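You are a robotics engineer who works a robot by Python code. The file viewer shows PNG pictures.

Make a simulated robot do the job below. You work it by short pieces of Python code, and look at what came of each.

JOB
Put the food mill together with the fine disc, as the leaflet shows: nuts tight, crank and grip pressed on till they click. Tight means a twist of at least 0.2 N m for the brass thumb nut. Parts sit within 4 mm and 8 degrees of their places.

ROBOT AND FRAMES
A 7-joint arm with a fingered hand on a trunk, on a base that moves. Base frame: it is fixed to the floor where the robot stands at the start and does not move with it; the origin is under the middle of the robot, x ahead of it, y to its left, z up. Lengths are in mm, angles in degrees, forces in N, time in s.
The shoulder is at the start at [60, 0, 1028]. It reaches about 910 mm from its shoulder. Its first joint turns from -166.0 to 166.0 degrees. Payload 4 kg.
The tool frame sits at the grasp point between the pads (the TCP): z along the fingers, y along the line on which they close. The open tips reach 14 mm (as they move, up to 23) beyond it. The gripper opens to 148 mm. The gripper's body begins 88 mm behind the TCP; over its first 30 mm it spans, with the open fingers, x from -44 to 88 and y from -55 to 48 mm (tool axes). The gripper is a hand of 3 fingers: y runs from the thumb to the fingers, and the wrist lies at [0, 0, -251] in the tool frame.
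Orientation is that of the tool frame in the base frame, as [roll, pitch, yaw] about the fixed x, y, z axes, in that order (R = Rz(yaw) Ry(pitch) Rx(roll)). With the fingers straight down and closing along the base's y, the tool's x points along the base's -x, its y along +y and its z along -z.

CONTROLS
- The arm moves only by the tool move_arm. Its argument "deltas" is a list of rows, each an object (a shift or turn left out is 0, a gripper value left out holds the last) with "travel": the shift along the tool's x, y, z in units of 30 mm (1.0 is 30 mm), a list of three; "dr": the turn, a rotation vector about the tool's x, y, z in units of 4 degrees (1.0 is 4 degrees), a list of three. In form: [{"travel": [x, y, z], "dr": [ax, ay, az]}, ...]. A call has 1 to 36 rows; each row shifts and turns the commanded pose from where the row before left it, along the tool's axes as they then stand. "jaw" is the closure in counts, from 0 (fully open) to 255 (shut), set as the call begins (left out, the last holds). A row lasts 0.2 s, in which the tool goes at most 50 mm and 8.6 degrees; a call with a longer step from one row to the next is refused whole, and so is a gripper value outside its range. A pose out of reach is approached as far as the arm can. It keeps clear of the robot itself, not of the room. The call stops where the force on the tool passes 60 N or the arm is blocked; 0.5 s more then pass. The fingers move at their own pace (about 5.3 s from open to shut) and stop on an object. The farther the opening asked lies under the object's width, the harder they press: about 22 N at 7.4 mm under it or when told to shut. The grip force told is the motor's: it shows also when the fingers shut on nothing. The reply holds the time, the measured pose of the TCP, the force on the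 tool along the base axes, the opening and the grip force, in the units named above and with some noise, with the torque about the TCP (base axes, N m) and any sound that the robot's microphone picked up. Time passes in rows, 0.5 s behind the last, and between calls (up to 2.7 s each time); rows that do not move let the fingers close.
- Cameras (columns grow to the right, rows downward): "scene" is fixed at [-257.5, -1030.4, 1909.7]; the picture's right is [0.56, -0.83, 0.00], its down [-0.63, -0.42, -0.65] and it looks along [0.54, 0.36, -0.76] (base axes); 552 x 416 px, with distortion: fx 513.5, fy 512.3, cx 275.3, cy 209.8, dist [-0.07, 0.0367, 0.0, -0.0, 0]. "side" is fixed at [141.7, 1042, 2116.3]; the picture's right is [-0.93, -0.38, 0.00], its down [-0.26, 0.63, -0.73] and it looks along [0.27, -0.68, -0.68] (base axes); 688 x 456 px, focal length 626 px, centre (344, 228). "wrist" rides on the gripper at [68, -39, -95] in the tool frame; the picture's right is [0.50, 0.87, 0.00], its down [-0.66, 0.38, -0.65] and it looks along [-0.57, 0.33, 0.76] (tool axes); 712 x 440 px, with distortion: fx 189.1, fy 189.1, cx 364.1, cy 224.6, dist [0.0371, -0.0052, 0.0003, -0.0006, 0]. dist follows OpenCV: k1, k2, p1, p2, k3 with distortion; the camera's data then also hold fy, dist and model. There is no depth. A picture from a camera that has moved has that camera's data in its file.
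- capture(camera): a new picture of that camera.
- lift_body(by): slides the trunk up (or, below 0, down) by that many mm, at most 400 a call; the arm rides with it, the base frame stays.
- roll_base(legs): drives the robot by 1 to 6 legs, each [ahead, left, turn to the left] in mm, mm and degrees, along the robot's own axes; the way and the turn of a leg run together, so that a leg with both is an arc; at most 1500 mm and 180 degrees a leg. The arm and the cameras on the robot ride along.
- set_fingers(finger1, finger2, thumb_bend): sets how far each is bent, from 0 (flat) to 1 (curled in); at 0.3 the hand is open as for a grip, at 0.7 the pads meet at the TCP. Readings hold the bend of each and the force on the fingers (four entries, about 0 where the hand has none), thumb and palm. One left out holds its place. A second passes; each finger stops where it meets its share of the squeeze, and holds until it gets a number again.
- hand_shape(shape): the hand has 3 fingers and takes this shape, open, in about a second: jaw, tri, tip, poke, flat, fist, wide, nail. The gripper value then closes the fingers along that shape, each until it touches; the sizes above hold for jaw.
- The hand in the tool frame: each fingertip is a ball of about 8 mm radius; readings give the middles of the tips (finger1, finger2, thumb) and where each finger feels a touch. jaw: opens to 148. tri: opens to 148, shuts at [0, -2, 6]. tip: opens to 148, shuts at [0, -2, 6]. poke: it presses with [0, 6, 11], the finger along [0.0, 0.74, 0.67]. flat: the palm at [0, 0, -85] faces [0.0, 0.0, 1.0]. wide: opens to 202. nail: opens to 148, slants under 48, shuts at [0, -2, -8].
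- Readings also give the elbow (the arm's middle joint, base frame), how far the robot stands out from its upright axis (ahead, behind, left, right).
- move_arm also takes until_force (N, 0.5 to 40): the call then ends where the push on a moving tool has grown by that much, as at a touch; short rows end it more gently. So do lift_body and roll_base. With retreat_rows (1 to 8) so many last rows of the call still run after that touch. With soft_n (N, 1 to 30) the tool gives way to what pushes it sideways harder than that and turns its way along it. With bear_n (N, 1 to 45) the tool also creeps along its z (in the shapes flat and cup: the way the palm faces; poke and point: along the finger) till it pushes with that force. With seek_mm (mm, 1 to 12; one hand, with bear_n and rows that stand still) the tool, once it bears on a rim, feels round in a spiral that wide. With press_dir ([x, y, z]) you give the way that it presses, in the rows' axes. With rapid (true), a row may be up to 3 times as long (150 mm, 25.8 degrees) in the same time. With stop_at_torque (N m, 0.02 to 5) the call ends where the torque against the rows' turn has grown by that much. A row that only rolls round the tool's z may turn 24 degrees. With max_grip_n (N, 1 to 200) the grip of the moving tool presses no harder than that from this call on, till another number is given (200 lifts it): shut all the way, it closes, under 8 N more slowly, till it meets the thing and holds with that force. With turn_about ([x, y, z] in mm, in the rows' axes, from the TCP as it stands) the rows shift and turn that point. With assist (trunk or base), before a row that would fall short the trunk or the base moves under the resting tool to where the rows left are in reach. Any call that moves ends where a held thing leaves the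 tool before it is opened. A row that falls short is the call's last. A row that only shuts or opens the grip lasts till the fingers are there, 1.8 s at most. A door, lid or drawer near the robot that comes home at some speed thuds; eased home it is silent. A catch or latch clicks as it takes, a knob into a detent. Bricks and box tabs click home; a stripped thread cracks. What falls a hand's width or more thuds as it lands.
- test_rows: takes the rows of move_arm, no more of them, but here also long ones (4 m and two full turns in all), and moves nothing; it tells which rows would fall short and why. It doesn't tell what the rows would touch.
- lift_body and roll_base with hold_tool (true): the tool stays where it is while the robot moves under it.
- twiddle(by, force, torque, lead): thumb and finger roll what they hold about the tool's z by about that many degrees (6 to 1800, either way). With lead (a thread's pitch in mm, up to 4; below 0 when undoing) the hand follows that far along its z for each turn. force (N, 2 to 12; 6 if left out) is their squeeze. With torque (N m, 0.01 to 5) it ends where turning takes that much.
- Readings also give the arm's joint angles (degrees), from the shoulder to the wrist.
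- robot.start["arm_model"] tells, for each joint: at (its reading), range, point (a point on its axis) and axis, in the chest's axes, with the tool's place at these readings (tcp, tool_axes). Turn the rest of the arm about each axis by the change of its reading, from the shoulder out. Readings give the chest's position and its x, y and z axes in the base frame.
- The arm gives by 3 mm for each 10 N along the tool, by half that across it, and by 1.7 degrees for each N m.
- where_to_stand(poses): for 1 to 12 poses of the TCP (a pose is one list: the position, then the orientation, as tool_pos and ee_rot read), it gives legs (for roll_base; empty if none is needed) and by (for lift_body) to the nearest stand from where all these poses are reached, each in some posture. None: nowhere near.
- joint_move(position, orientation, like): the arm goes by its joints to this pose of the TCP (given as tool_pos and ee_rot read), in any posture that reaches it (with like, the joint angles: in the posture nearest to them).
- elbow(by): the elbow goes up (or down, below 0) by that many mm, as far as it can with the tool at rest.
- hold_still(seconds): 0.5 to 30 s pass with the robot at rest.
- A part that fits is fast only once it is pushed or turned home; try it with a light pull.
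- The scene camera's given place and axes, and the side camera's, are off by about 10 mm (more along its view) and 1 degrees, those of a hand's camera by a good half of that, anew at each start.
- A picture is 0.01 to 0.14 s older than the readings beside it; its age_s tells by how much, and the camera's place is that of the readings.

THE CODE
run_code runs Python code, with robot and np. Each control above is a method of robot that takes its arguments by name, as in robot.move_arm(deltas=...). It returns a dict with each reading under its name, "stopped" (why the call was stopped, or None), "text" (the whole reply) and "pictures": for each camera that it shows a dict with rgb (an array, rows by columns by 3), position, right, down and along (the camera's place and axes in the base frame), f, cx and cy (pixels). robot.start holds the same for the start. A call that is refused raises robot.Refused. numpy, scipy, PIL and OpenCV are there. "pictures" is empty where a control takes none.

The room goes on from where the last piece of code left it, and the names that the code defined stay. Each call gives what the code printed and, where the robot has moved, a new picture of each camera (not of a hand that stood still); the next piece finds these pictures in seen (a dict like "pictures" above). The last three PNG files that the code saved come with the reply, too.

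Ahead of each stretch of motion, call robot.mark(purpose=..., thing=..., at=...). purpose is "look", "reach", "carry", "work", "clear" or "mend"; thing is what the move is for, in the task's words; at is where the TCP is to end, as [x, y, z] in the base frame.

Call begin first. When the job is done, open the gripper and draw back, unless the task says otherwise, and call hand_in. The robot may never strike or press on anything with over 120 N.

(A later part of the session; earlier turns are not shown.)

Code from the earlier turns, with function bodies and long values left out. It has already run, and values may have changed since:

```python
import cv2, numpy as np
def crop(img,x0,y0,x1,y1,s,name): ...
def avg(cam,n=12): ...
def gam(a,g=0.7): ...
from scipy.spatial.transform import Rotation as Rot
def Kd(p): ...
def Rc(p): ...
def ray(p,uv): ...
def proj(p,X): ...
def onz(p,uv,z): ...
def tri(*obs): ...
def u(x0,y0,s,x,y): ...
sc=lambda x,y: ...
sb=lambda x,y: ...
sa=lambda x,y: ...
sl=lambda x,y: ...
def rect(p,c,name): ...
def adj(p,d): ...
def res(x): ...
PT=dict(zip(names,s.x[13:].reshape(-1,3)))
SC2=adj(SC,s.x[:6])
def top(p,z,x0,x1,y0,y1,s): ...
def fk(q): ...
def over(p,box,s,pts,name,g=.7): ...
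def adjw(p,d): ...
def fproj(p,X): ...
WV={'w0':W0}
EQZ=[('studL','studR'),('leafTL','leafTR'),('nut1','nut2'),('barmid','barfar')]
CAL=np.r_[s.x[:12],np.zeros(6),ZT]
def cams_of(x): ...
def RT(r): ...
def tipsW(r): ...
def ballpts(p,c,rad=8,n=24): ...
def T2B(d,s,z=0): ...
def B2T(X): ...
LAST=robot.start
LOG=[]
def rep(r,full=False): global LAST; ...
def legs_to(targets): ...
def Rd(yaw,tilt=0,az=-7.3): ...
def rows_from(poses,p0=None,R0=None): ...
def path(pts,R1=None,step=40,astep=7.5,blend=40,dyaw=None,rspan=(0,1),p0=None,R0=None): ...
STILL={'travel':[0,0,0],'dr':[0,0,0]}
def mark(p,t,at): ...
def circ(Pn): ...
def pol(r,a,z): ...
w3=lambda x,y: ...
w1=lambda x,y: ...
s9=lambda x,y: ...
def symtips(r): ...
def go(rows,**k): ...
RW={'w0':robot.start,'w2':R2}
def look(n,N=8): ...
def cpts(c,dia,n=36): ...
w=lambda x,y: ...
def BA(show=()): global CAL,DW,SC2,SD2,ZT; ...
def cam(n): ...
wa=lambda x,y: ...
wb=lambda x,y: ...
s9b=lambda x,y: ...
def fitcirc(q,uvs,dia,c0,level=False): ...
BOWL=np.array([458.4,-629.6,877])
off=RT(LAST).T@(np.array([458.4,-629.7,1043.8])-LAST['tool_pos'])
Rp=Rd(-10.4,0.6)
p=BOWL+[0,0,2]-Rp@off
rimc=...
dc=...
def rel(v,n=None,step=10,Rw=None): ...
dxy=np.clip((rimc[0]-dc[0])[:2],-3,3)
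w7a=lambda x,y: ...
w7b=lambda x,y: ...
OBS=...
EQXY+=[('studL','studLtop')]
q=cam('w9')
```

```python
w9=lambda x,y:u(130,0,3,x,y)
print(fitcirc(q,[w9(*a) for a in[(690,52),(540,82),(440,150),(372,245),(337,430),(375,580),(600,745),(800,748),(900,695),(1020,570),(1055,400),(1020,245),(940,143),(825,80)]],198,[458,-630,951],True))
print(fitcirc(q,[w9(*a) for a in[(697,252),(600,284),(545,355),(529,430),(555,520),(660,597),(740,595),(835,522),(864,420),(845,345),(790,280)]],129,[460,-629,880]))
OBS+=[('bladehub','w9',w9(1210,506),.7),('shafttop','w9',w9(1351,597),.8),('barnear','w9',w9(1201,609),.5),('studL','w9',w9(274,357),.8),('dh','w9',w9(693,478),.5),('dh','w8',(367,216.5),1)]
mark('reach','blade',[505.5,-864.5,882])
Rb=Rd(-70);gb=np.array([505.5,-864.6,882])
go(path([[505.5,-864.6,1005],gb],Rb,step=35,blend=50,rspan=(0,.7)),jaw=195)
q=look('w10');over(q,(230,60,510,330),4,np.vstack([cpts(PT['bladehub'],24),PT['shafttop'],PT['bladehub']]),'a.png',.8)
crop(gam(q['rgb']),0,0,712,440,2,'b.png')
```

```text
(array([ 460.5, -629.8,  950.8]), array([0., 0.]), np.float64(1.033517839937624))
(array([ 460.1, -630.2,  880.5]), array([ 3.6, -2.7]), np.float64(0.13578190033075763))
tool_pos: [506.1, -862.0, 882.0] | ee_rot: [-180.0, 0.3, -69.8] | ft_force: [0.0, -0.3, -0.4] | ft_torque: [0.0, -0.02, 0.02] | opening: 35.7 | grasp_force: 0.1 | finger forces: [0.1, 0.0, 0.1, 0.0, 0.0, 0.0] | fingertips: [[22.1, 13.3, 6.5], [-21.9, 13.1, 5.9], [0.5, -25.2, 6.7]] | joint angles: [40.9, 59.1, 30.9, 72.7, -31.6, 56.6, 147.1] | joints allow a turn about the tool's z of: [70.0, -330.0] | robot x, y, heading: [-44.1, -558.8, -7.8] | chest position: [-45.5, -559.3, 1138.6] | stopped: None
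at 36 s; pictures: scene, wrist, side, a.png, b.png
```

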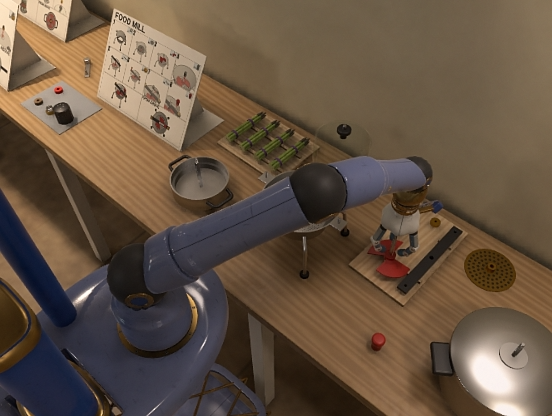

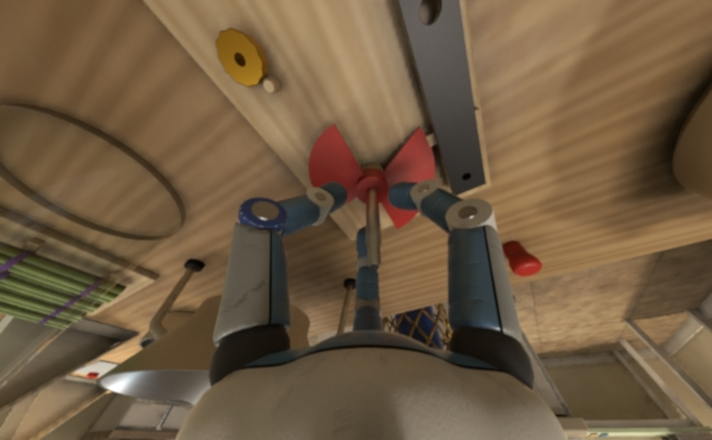

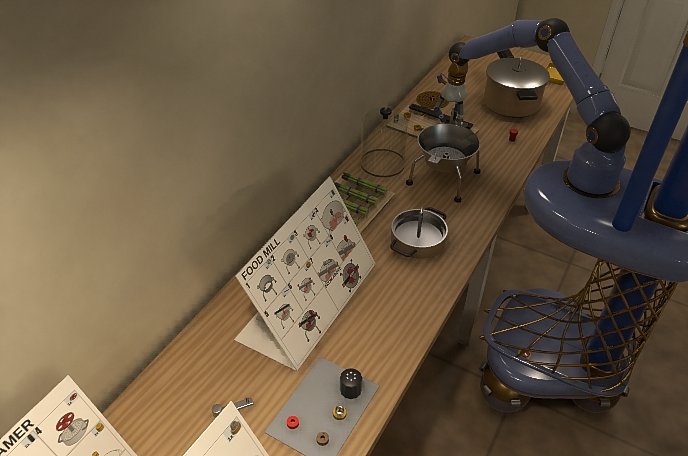

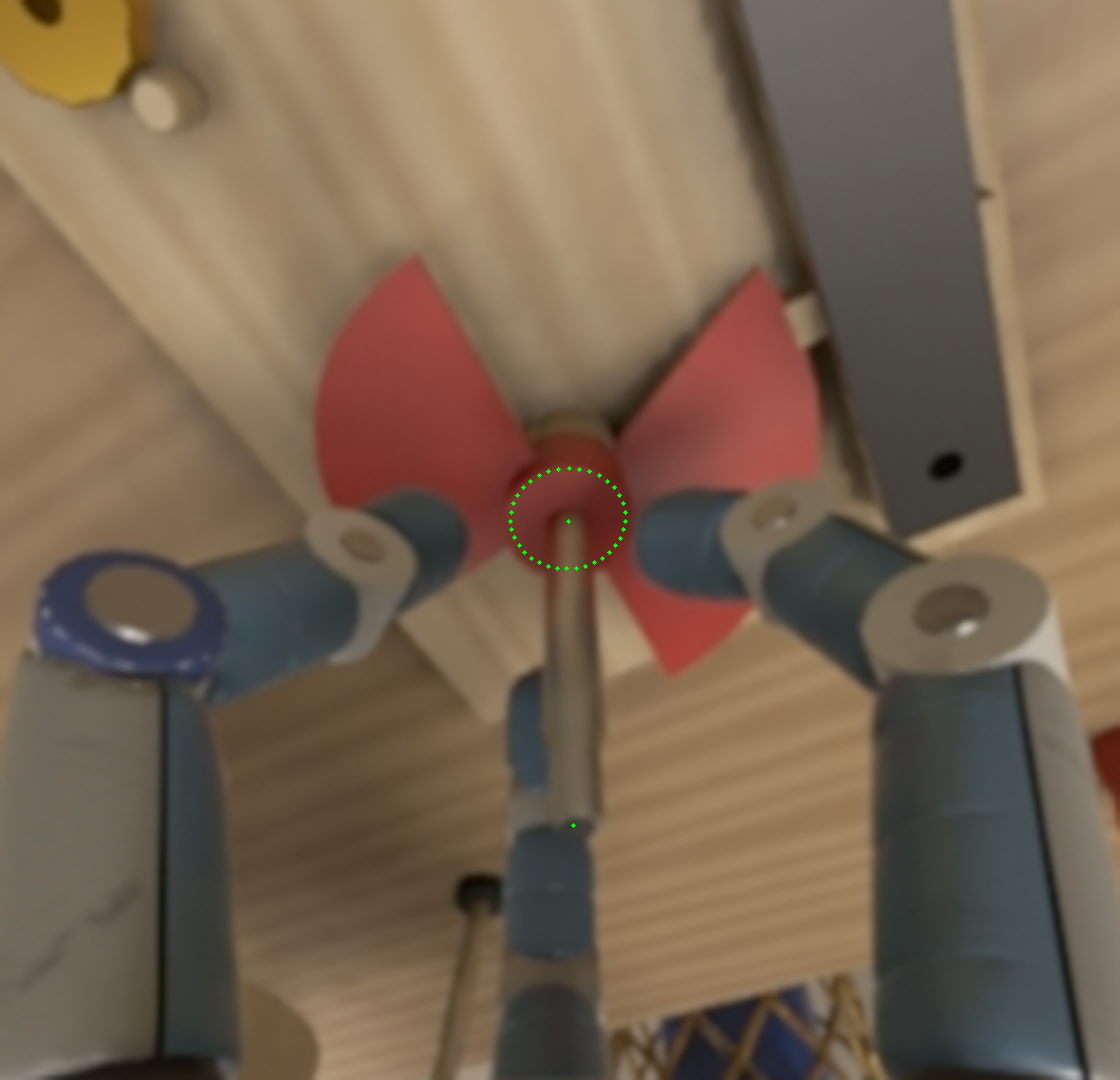

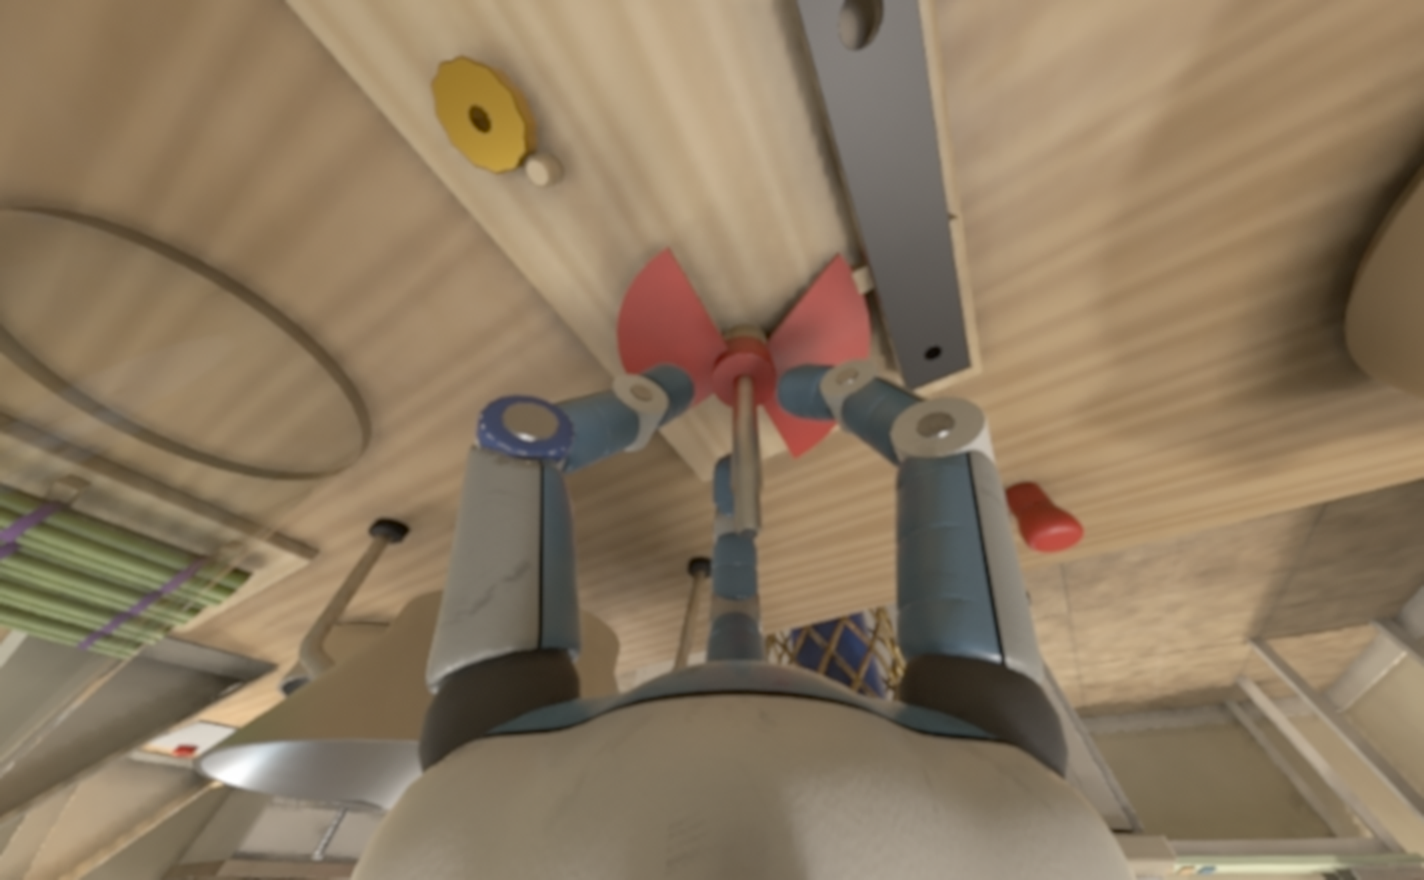

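```python
for k,r in RW.items(): print(k,np.round(RT(r).T@(WV[k]['position']-r['tool_pos']),2).tolist(),np.round(RT(r).T@WV[k]['along'],4).tolist())
w=lambda x,y:u(230,60,4,x,y);w2_=lambda x,y:u(0,0,2,x,y)
OBS+=[('bladehub','w10',w(569,522),.7),('shafttop','w10',w(575,825),1),('barnear','w10',w(946,466),.5),('nut1','w10',w2_(480,119),.6),('barmid','w10',w2_(861,20),.8),('foot FR','w10',w(480,893),1),('grip top','w10',w2_(1056,537),1.5)]
BA(('bladehub','shafttop','dh','nut1','w8','w9','w10'))
print(onz(cam('w9'),w9(693,478),897))
```

```text
w0 [65.96, -37.34, -94.35] [-0.5684, 0.3262, 0.7554]
w2 [68.41, -38.05, -95.71] [-0.5672, 0.3258, 0.7564]
w3 [67.26, -38.53, -94.44] [-0.5652, 0.3266, 0.7575]
w4 [67.85, -41.47, -93.6] [-0.5647, 0.3279, 0.7574]
w5 [67.76, -39.83, -95.95] [-0.5657, 0.3289, 0.7562]
w6 [67.07, -39.34, -93.57] [-0.566, 0.3273, 0.7565]
w7 [69.14, -39.56, -93.94] [-0.5666, 0.3263, 0.7567]
w8 [67.66, -38.03, -93.4] [-0.5643, 0.3269, 0.758]
w9 [68.95, -39.28, -95.16] [-0.5666, 0.3268, 0.7564]
w10 [67.47, -39.35, -94.75] [-0.5655, 0.3243, 0.7583]
cost 38.0 [6.21, 4.61, -16.04, -0.56, 1.06, -0.64, 3.37, -2.84, -9.79, -0.35, 0.25, 0.19, -1.56, 2.52, -11.53, -0.27, -0.47, -0.05, 800.62]
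bladehub [ 505.2 -864.9  847.5] [ 316.4 -793.7  847.5]
shafttop [ 505.2 -863.8  924.6] [ 316.2 -792.6  924.6]
dh [ 458.8 -628.3  897.2] [ 240.3 -564.9  897.2]
nut1 [ 621.9 -852.   826.4] [ 430.5 -766.   826.4]
w8 [-0.07, 0.13, 0.01, 0.0, 0.0, -0.0]
w9 [-0.25, 0.1, -0.21, 0.01, 0.01, -0.04]
w10 [0.62, -0.22, 0.45, 0.0, -0.01, 0.06]
[ 458.7 -628.2  897. ]
at 36 s; pictures: none, as the robot has not moved
```

```python
MT=np.mean([RT(r).T@(WV[k]['position']-r['tool_pos']) for k,r in RW.items()],0)
MR=Rot.from_matrix([RT(r).T@Rc(WV[k]).T for k,r in RW.items()]).mean().as_matrix();print(MT,np.round(MR,4).tolist())
def toolpose(p):
    R=Rot.from_matrix(Rc(p).T@MR.T).as_matrix();return np.array(p['position'])-R@MT,R
CUR=toolpose(WV['w10'])
def rep(r,full=False):
    global LAST,CUR;LAST=r;LOG.append({k:v for k,v in r.items() if k!='pictures'})
    p=r['pictures'].get('wrist') or robot.capture(camera='wrist')['pictures']['wrist'];CUR=toolpose(p)
    skip=('elbow','trunk','stands','chest','bend','clock','robot x') if not full else ()
    print(' | '.join(l for l in r['text'].split('\n') if not(skip and l.startswith(skip))));print('   cam-derived pose',CUR[0],np.round(Rot.from_matrix(CUR[1]).as_euler('xyz',degrees=True),2).tolist());return r
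_path=path
def path(pts,R1=None,**k):
    k.setdefault('p0',CUR[0]);k.setdefault('R0',CUR[1]);return _path(pts,R1,**k)
def rel(v,n=None,step=10):
    v=np.array(v,float);n=n or max(1,int(np.ceil(np.linalg.norm(v)/step)))
    return [{'travel':(CUR[1].T@v/n/30).tolist(),'dr':[0,0,0]} for i in range(n)]
print(CUR[0])
gb=np.array([505.0,-864.4,880]);mark('work','blade',gb)
rep(robot.move_arm(deltas=path([gb],Rb)+[STILL]*7,jaw=255,max_grip_n=14))
q=look('w11');over(q,(290,100,450,300),6,np.vstack([cpts(PT['bladehub'],26),PT['shafttop'],PT['bladehub']]),'a.png',.8)
```

```text
[ 67.8 -39.1 -94.5] [[0.4999, -0.6555, -0.566], [0.8661, 0.3784, 0.3267], [0.0, -0.6535, 0.7569]]
[ 506.6 -861.6  882.1]
tool_pos: [506.0, -866.2, 879.0] | ee_rot: [-179.9, 0.1, -69.9] | ft_force: [0.2, -0.1, 0.0] | mean force: [-0.12, 0.01, 0.15] | ft_torque: [0.0, 0.03, 0.0] | opening: 7.3 | grasp_force: 14.2 | shape: jaw | finger forces: [11.7, 11.8, 0.0, 0.0, 11.0, 0.1] | fingertips: [[9.1, 5.2, 6.5], [-8.5, 5.2, 5.8], [0.1, -10.0, 4.2]] | touch: [[4.4, 3.2, 6.1], [-4.2, 2.4, 5.4], [-0.3, -5.7, 4.7]] | joint angles: [41.1, 59.3, 30.7, 72.8, -31.7, 56.3, 146.8] | joints allow a turn about the tool's z of: [70.0, -330.0]
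   cam-derived pose [ 504.9 -864.7  880.6] [-179.97, 0.11, -69.9]
at 38 s; pictures: scene, wrist, side, a.png
```

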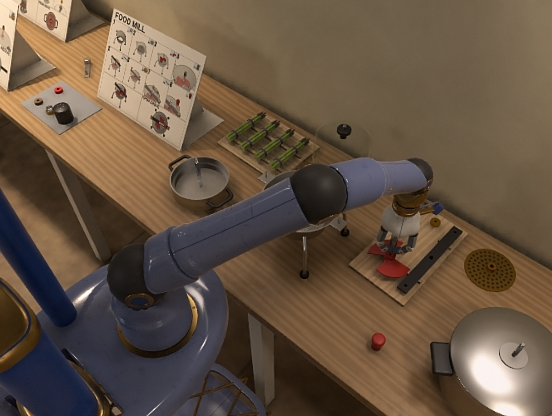

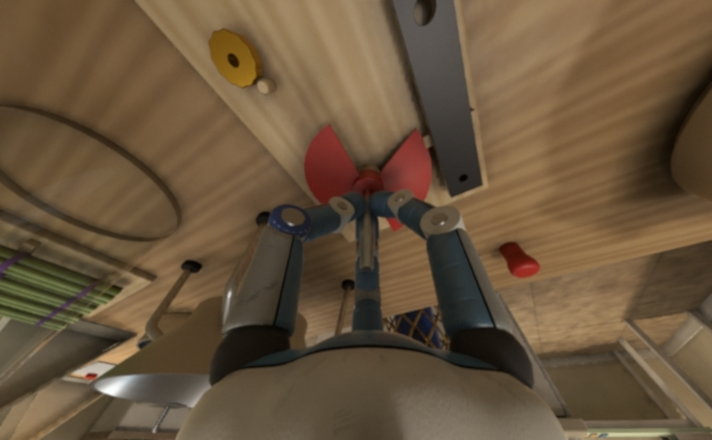

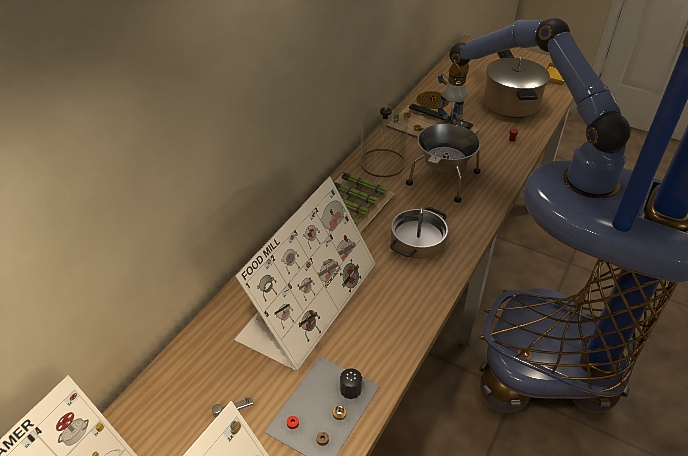

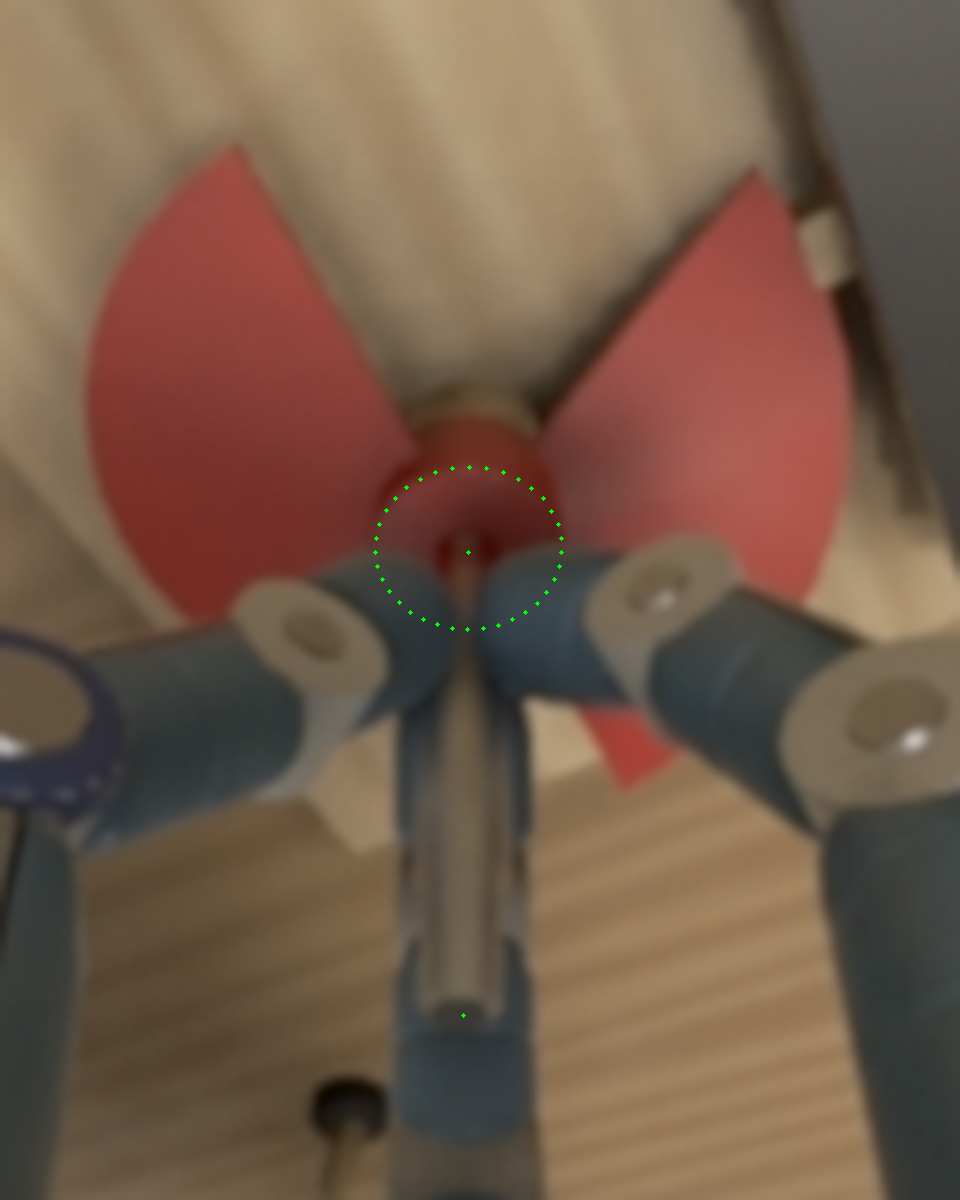

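```python
DH=np.array([458.9,-628.5,897.2]);g0=CUR[0].copy();HUBoff=CUR[1].T@(PT['bladehub']-g0);TOPoff=CUR[1].T@(PT['shafttop']-g0)
mark('carry','blade',DH+[0,0,52])
up=rel([0,0,8],1)+rel([0,0,30],2)
rows=up+path([[505,-864.4,1068],[*DH[:2],1068],[*DH[:2],990]],Rd(34),p0=g0+[0,0,38],step=40,astep=8,blend=45,rspan=(0.05,.92));print(len(rows))
go(rows)
q=look('w12');over(q,(290,100,450,300),6,np.vstack([cpts(CUR[0]+CUR[1]@HUBoff,26),CUR[0]+CUR[1]@TOPoff,cpts(DH,20)]),'a.png',.8)
S=adj(avg('scene',6),CAL[:6]);over(S,(250,140,360,250),9,np.vstack([DH,CUR[0]+CUR[1]@HUBoff]),'b.png')
S_=adj(avg('side',6),CAL[6:12]);over(S_,(405,95,495,185),10,np.vstack([DH,CUR[0]+CUR[1]@HUBoff]),'c.png')
```

```text
20
tool_pos: [459.0, -629.4, 989.1] | ee_rot: [179.9, 0.1, 34.1] | ft_force: [-0.9, -0.3, -1.2] | ft_torque: [0.0, 0.02, -0.03] | opening: 7.3 | grasp_force: 13.5 | shape: jaw | finger forces: [11.7, 12.3, 0.0, 0.0, 11.4, 0.0] | fingertips: [[7.9, 5.2, 5.2], [-8.5, 5.2, 5.8], [0.1, -10.0, 4.2]] | touch: [[4.0, 3.3, 5.0], [-6.2, 1.4, 3.9], [0.0, -5.0, 4.9]] | joint angles: [43.4, 39.9, 58.8, 105.1, -40.3, 58.6, 80.2] | joints allow a turn about the tool's z of: [170.0, -270.0]
   cam-derived pose [ 459.7 -628.9  990.1] [179.7, 0.04, 34.15]
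at 43 s; pictures: scene, wrist, side, a.png, b.png, c.png
```

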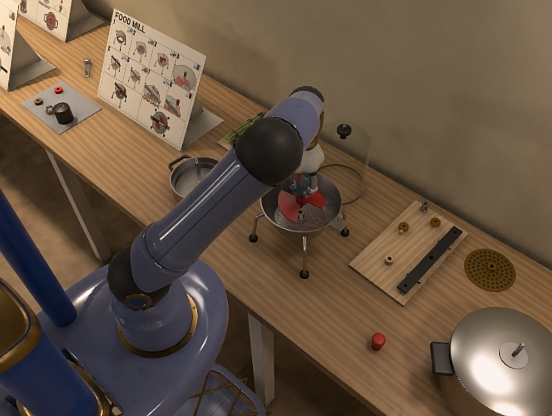

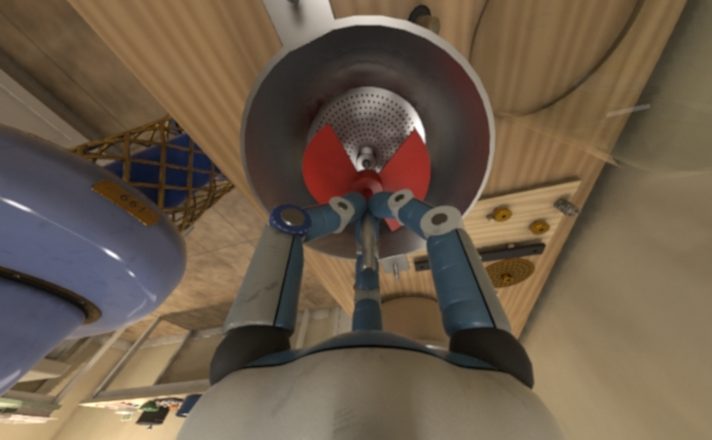

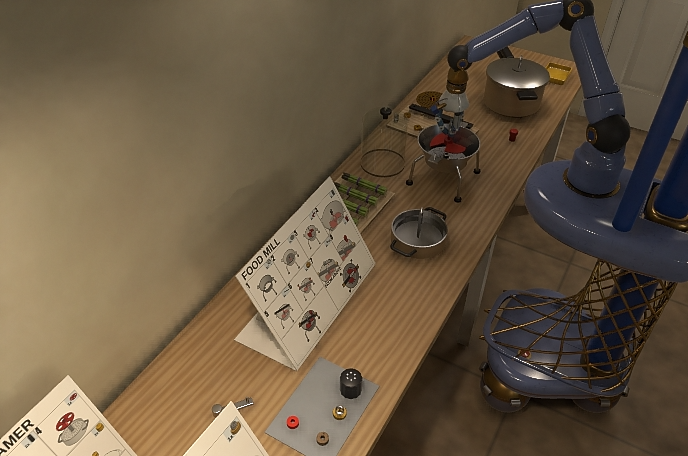

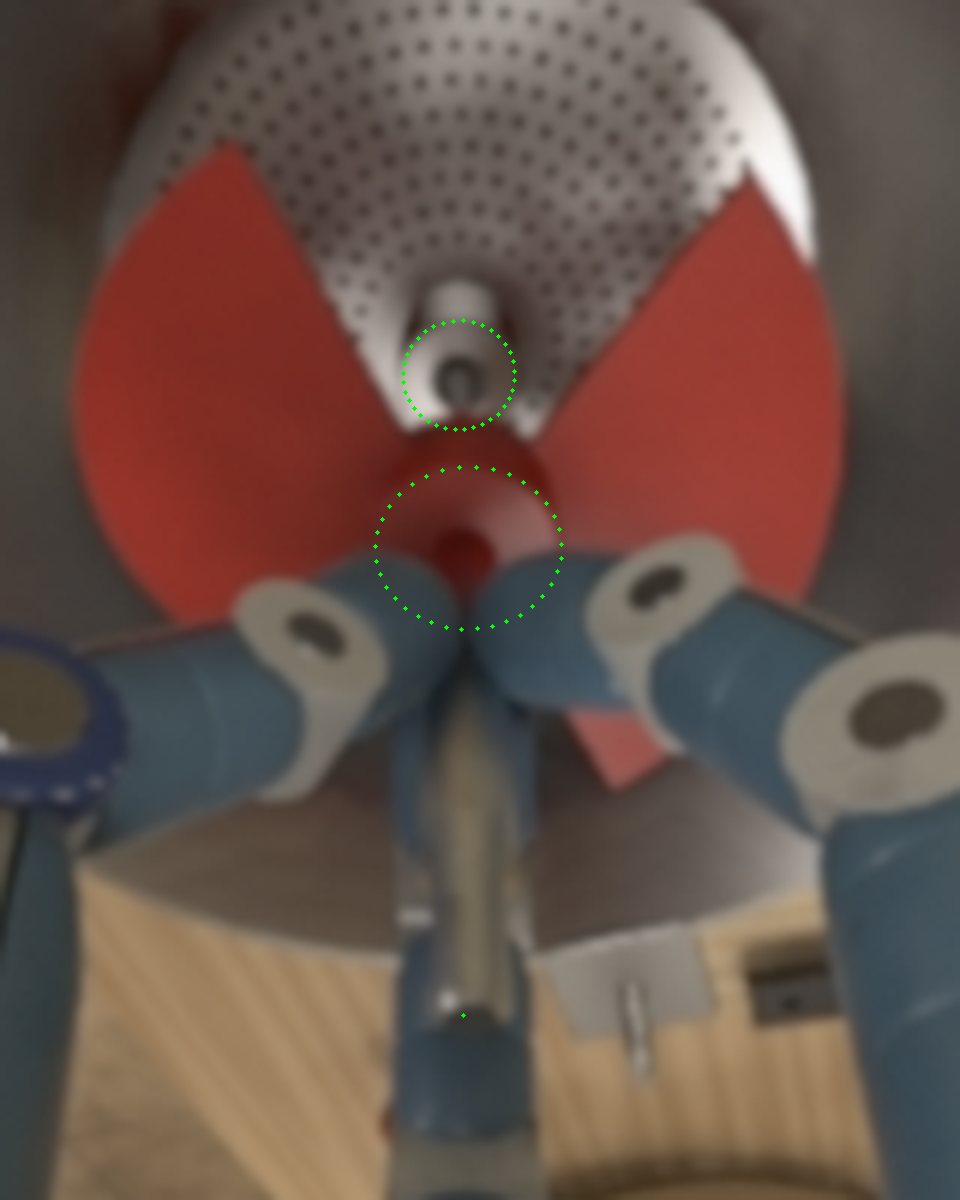

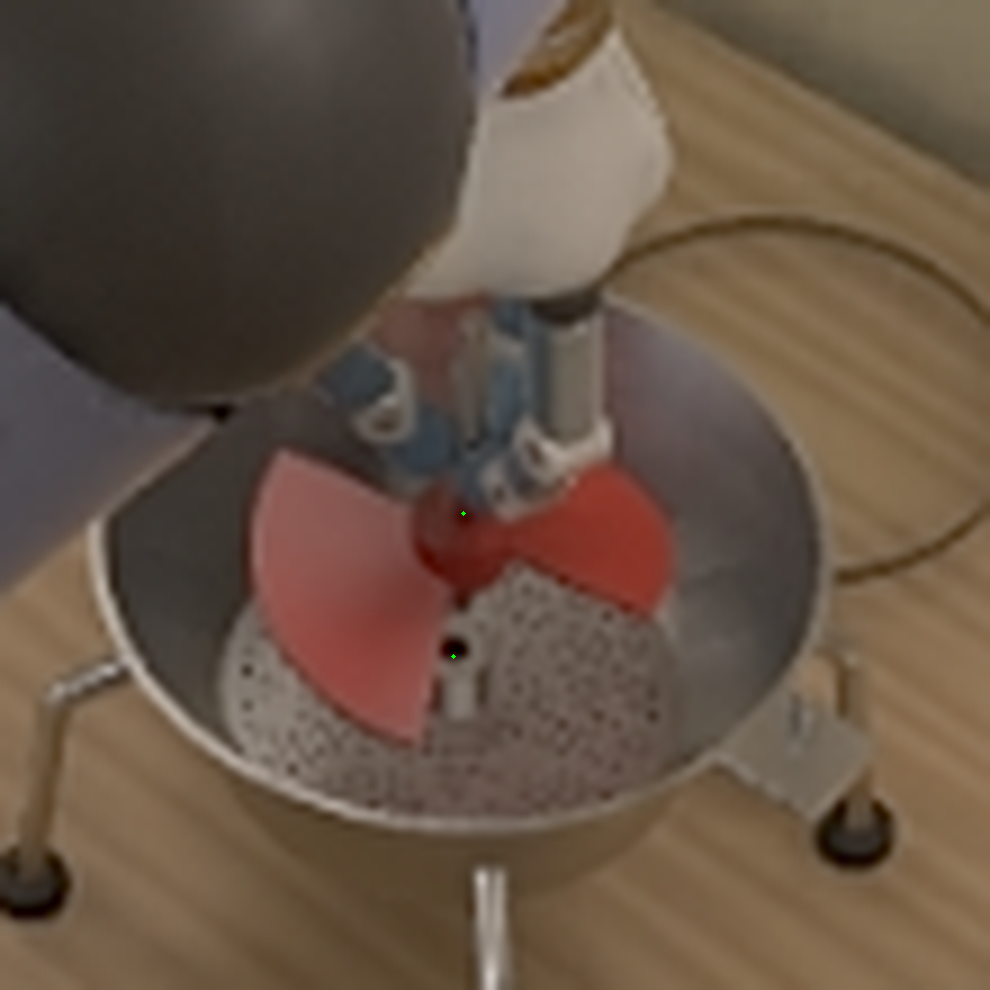

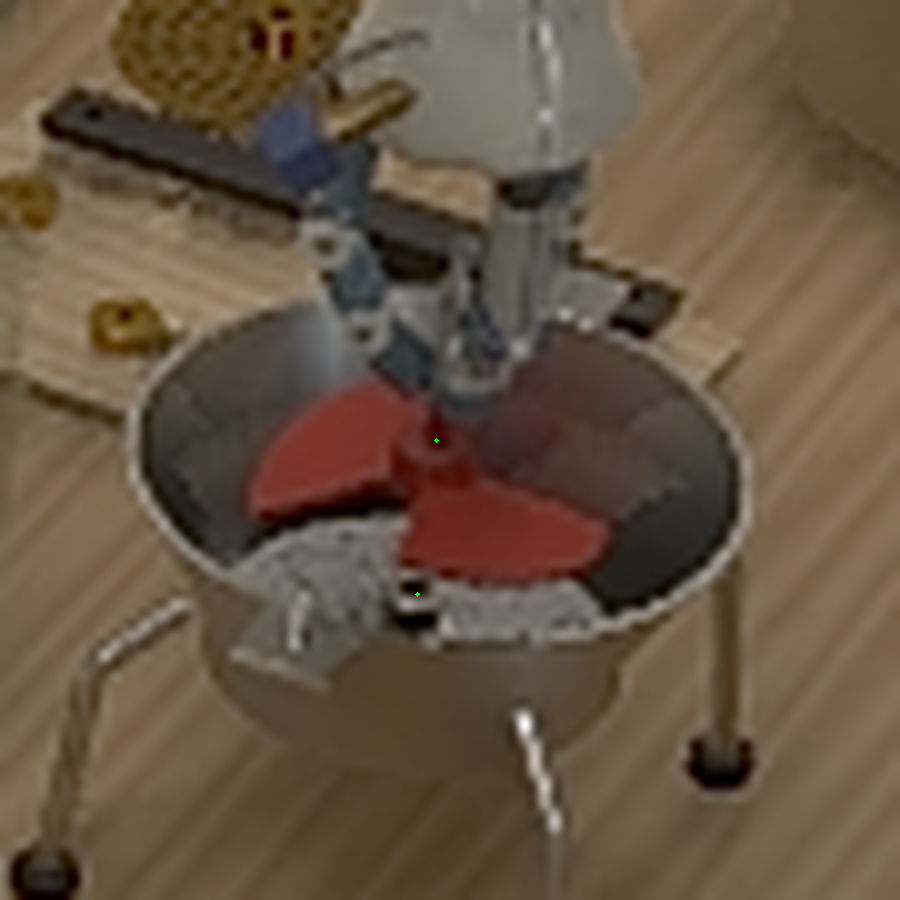

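```python
w=lambda x,y:u(290,100,6,x,y)
OBS+=[('dh','w12',w(458,381),.4),('dh','scene',u(250,140,9,453,648),.4),('dh','side',u(405,95,10,417,586),.5),('studR','w12',w(632,988),.7),('studRtop','w12',w(642,1073),.7),('studLtop','side',u(405,95,10,302,595),.7)]
PT['studRtop']=PT['studR']+[0,0,20];EQXY.append(('studR','studRtop'));EQZ.append(('studLtop','studRtop'))
BA(('dh','studL','studR','studRtop','w12'))
q=adjw(WV['w12'],DW);zh=(CUR[0]+CUR[1]@HUBoff)[2]
hub=onz(q,w(463,553),zh);tp=onz(q,w(469,1018),zh+77.1);pin=hub+(hub-tp)*36/77;print(hub,tp,pin)
hole=onz(q,w(458,381),PT['dh'][2]);print(hole)
dxy=(hole-pin)[:2];print(dxy)
assert np.linalg.norm(dxy)<4
go(rel([*dxy,-16],2)+rel([0,0,-28],8),until_force=3)
q=look('w13',4);over(q,(290,100,450,300),6,np.vstack([cpts(CUR[0]+CUR[1]@HUBoff,26),CUR[0]+CUR[1]@TOPoff]),'a.png',.8)
S=adj(avg('scene',6),CAL[:6]);over(S,(250,140,360,250),9,np.vstack([PT['dh'],CUR[0]+CUR[1]@HUBoff]),'b.png')
```

```text
cost 40.0 [6.2, 4.45, -15.96, -0.56, 1.06, -0.64, 3.29, -2.89, -9.59, -0.34, 0.25, 0.2, -1.54, 2.54, -11.51, -0.26, -0.47, -0.04, 800.59]
dh [ 459.6 -628.   899.5] [ 241.  -564.5  899.5]
studL [ 473.3 -518.6  950.1] [ 240.7 -454.3  950.1]
studR [ 444.3 -740.   950.1] [ 240.1 -677.6  950.1]
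studRtop [ 444.3 -740.   970.3] [ 240.1 -677.6  970.3]
w12 [0.37, 0.13, -0.38, 0.02, -0.03, -0.01]
[ 459.3 -628.5  957. ] [ 458.8 -629.3 1034.1] [ 459.5 -628.2  920.9]
[ 458.9 -628.3  899.5]
[-0.6 -0.1]
tool_pos: [458.7, -628.6, 949.1] | ee_rot: [179.8, 0.1, 34.1] | ft_force: [0.8, -0.5, 0.0] | ft_torque: [0.07, 0.0, 0.0] | opening: 7.0 | grasp_force: 13.5 | shape: jaw | finger forces: [12.4, 13.0, 0.0, 0.0, 11.0, 0.0] | fingertips: [[7.9, 5.2, 5.2], [-8.5, 5.2, 5.8], [0.1, -10.0, 4.2]] | touch: [[4.3, 2.7, 4.6], [-5.4, 2.5, 5.0], [-1.5, -5.3, 5.0]] | joint angles: [41.1, 43.3, 55.2, 107.0, -44.4, 54.0, 83.2] | joints allow a turn about the tool's z of: [170.0, -270.0] | stopped in row 10: the force on the tool changed by as much as was asked; the commanded pose now lies on the row's line, as far along as the tool got
   cam-derived pose [ 459.6 -628.3  949.5] [179.69, -0.09, 34.15]
at 46 s; pictures: scene, wrist, side, a.png, b.png
```

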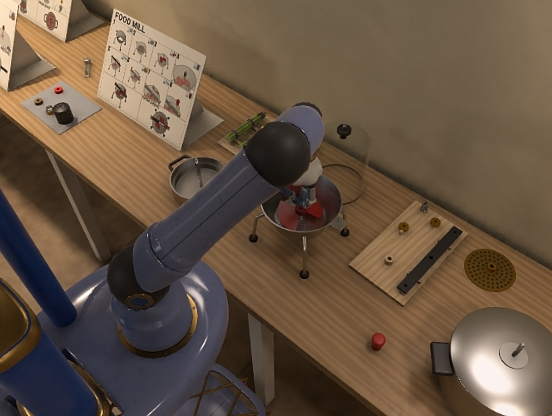

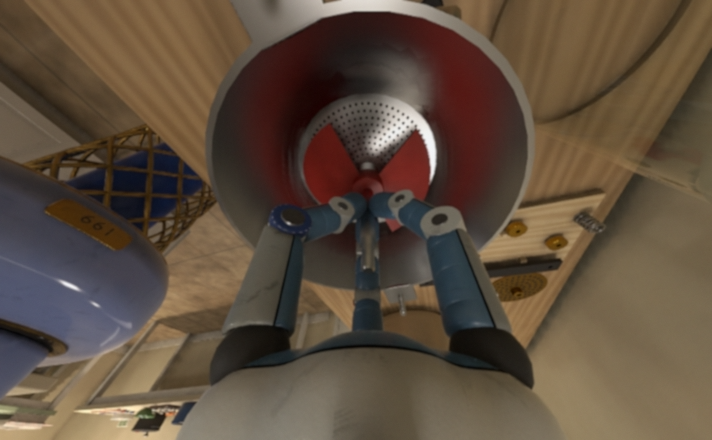

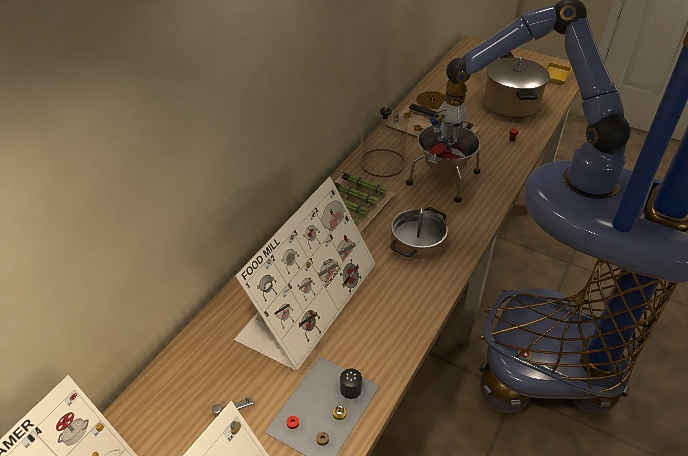

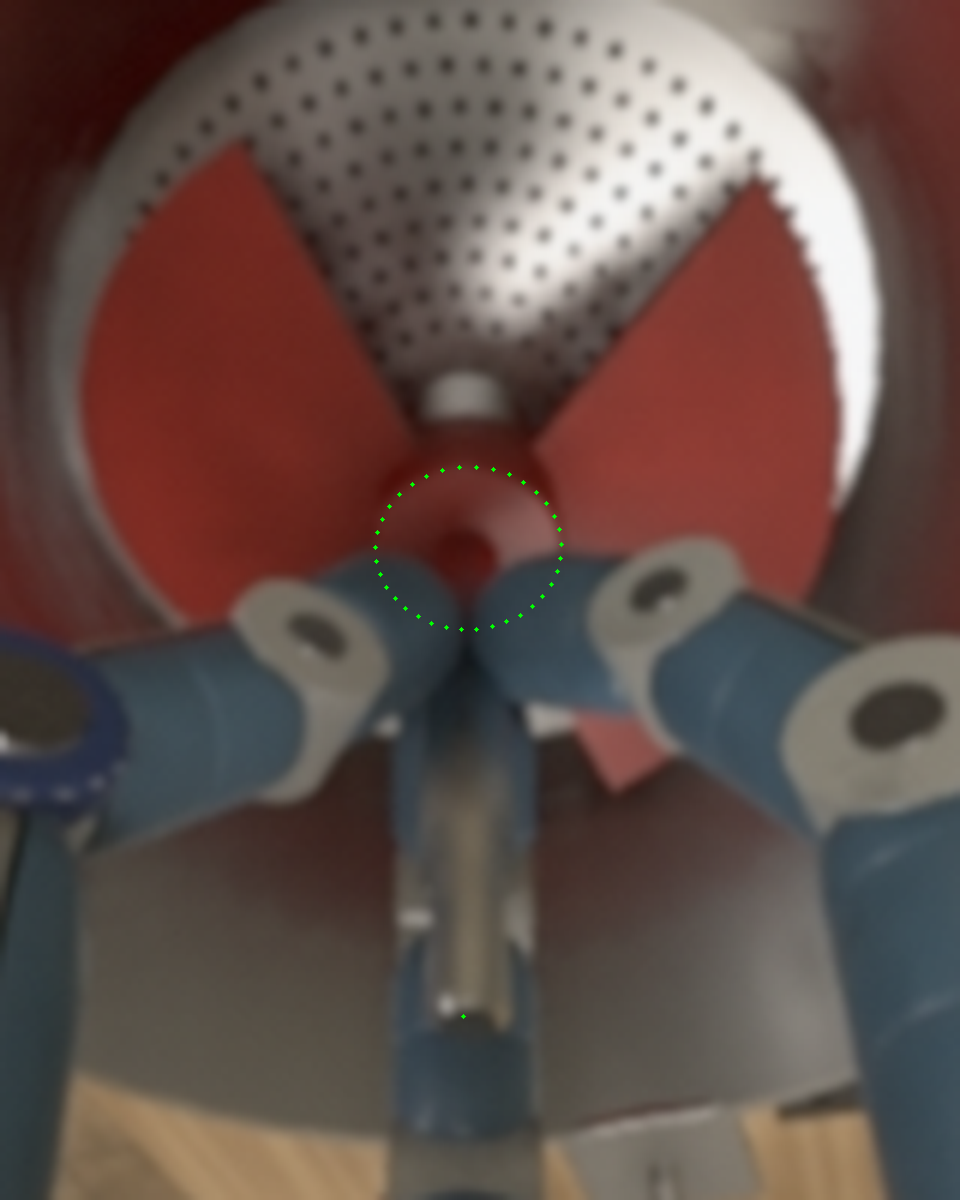

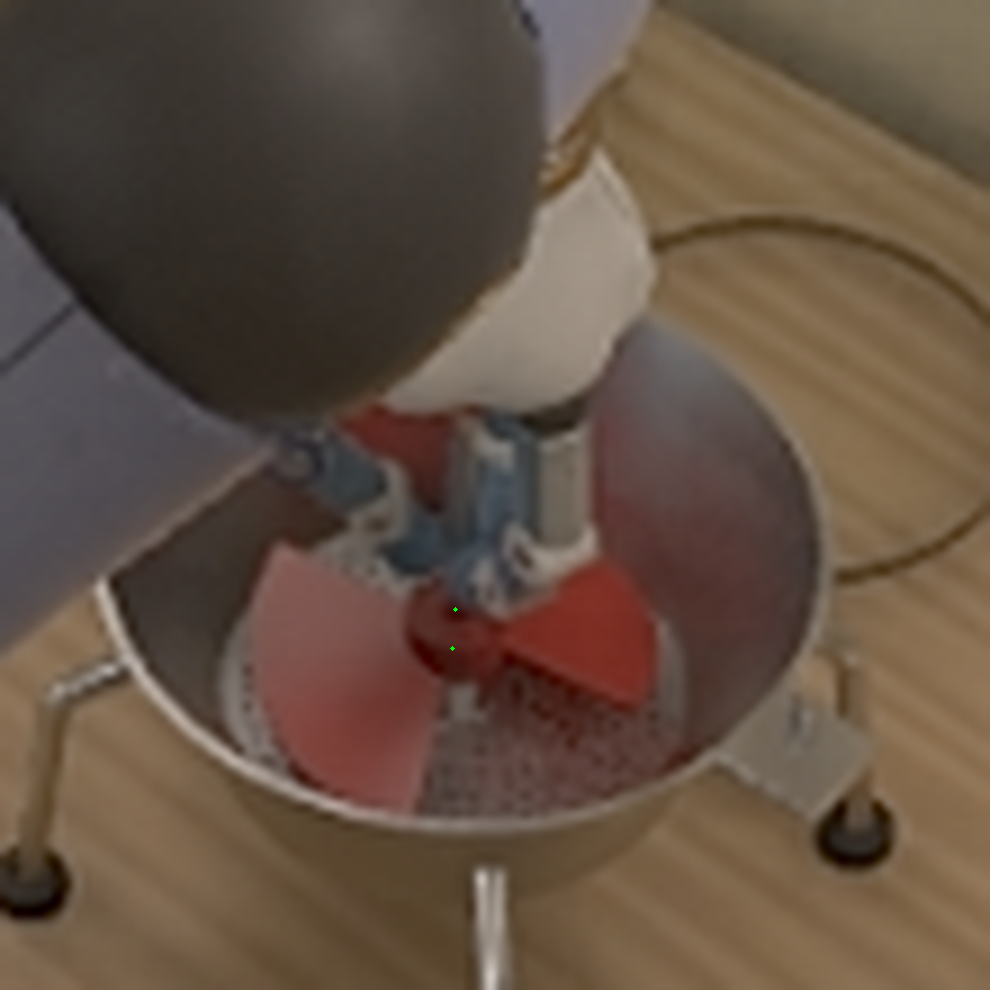

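```python
mark('clear','blade',[459.5,-628.3,1030])
rep(robot.move_arm(deltas=[STILL],jaw=190))
go(path([[459.5,-628.3,1030]],Rd(34),step=35))
q=look('w14');over(q,(290,100,450,300),6,np.vstack([cpts([459.5,-628.3,916.4],26),[459.5,-628.3,993.5]]),'a.png',.8)
over(cam('w13'),(490,170,630,310),8,[PT[k] for k in('spring','nut1','nut2','barfar')],'b.png',.8)
over(cam('w12'),(470,160,610,300),8,[PT[k] for k in('spring','nut1','nut2','barfar')],'c.png',.8)
```

```text
tool_pos: [458.7, -628.7, 949.2] | ee_rot: [179.8, 0.1, 34.1] | ft_force: [-0.6, -0.4, 0.1] | mean force: [0.06, 0.0, 0.29] | ft_torque: [0.03, 0.02, -0.01] | opening: 38.5 | grasp_force: 0.0 | shape: jaw | finger forces: [0.1, 0.0, 0.0, 0.0, 0.0, 0.0] | fingertips: [[22.7, 12.9, 6.9], [-22.9, 12.9, 4.7], [-0.1, -25.2, 5.5]] | joint angles: [41.1, 43.3, 55.3, 107.0, -44.4, 54.1, 83.2] | joints allow a turn about the tool's z of: [170.0, -270.0]
   cam-derived pose [ 459.6 -628.4  949.7] [179.69, -0.09, 34.15]
tool_pos: [458.3, -629.4, 1030.2] | ee_rot: [-179.9, 0.3, 34.0] | ft_force: [-0.4, 0.1, 0.9] | ft_torque: [-0.01, 0.03, 0.0] | opening: 38.6 | grasp_force: 0.1 | shape: jaw | finger forces: [0.1, 0.0, 0.0, 0.0, 0.1, 0.0] | fingertips: [[22.7, 12.9, 6.9], [-22.9, 12.9, 4.7], [-0.1, -25.2, 5.5]] | joint angles: [45.5, 36.9, 62.3, 102.3, -36.4, 64.0, 77.4] | joints allow a turn about the tool's z of: [110.0, -270.0]
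   cam-derived pose [ 459.4 -629.4 1030.4] [-179.95, 0.35, 34.08]
at 48 s; pictures: scene, wrist, side, a.png, b.png, c.png
```

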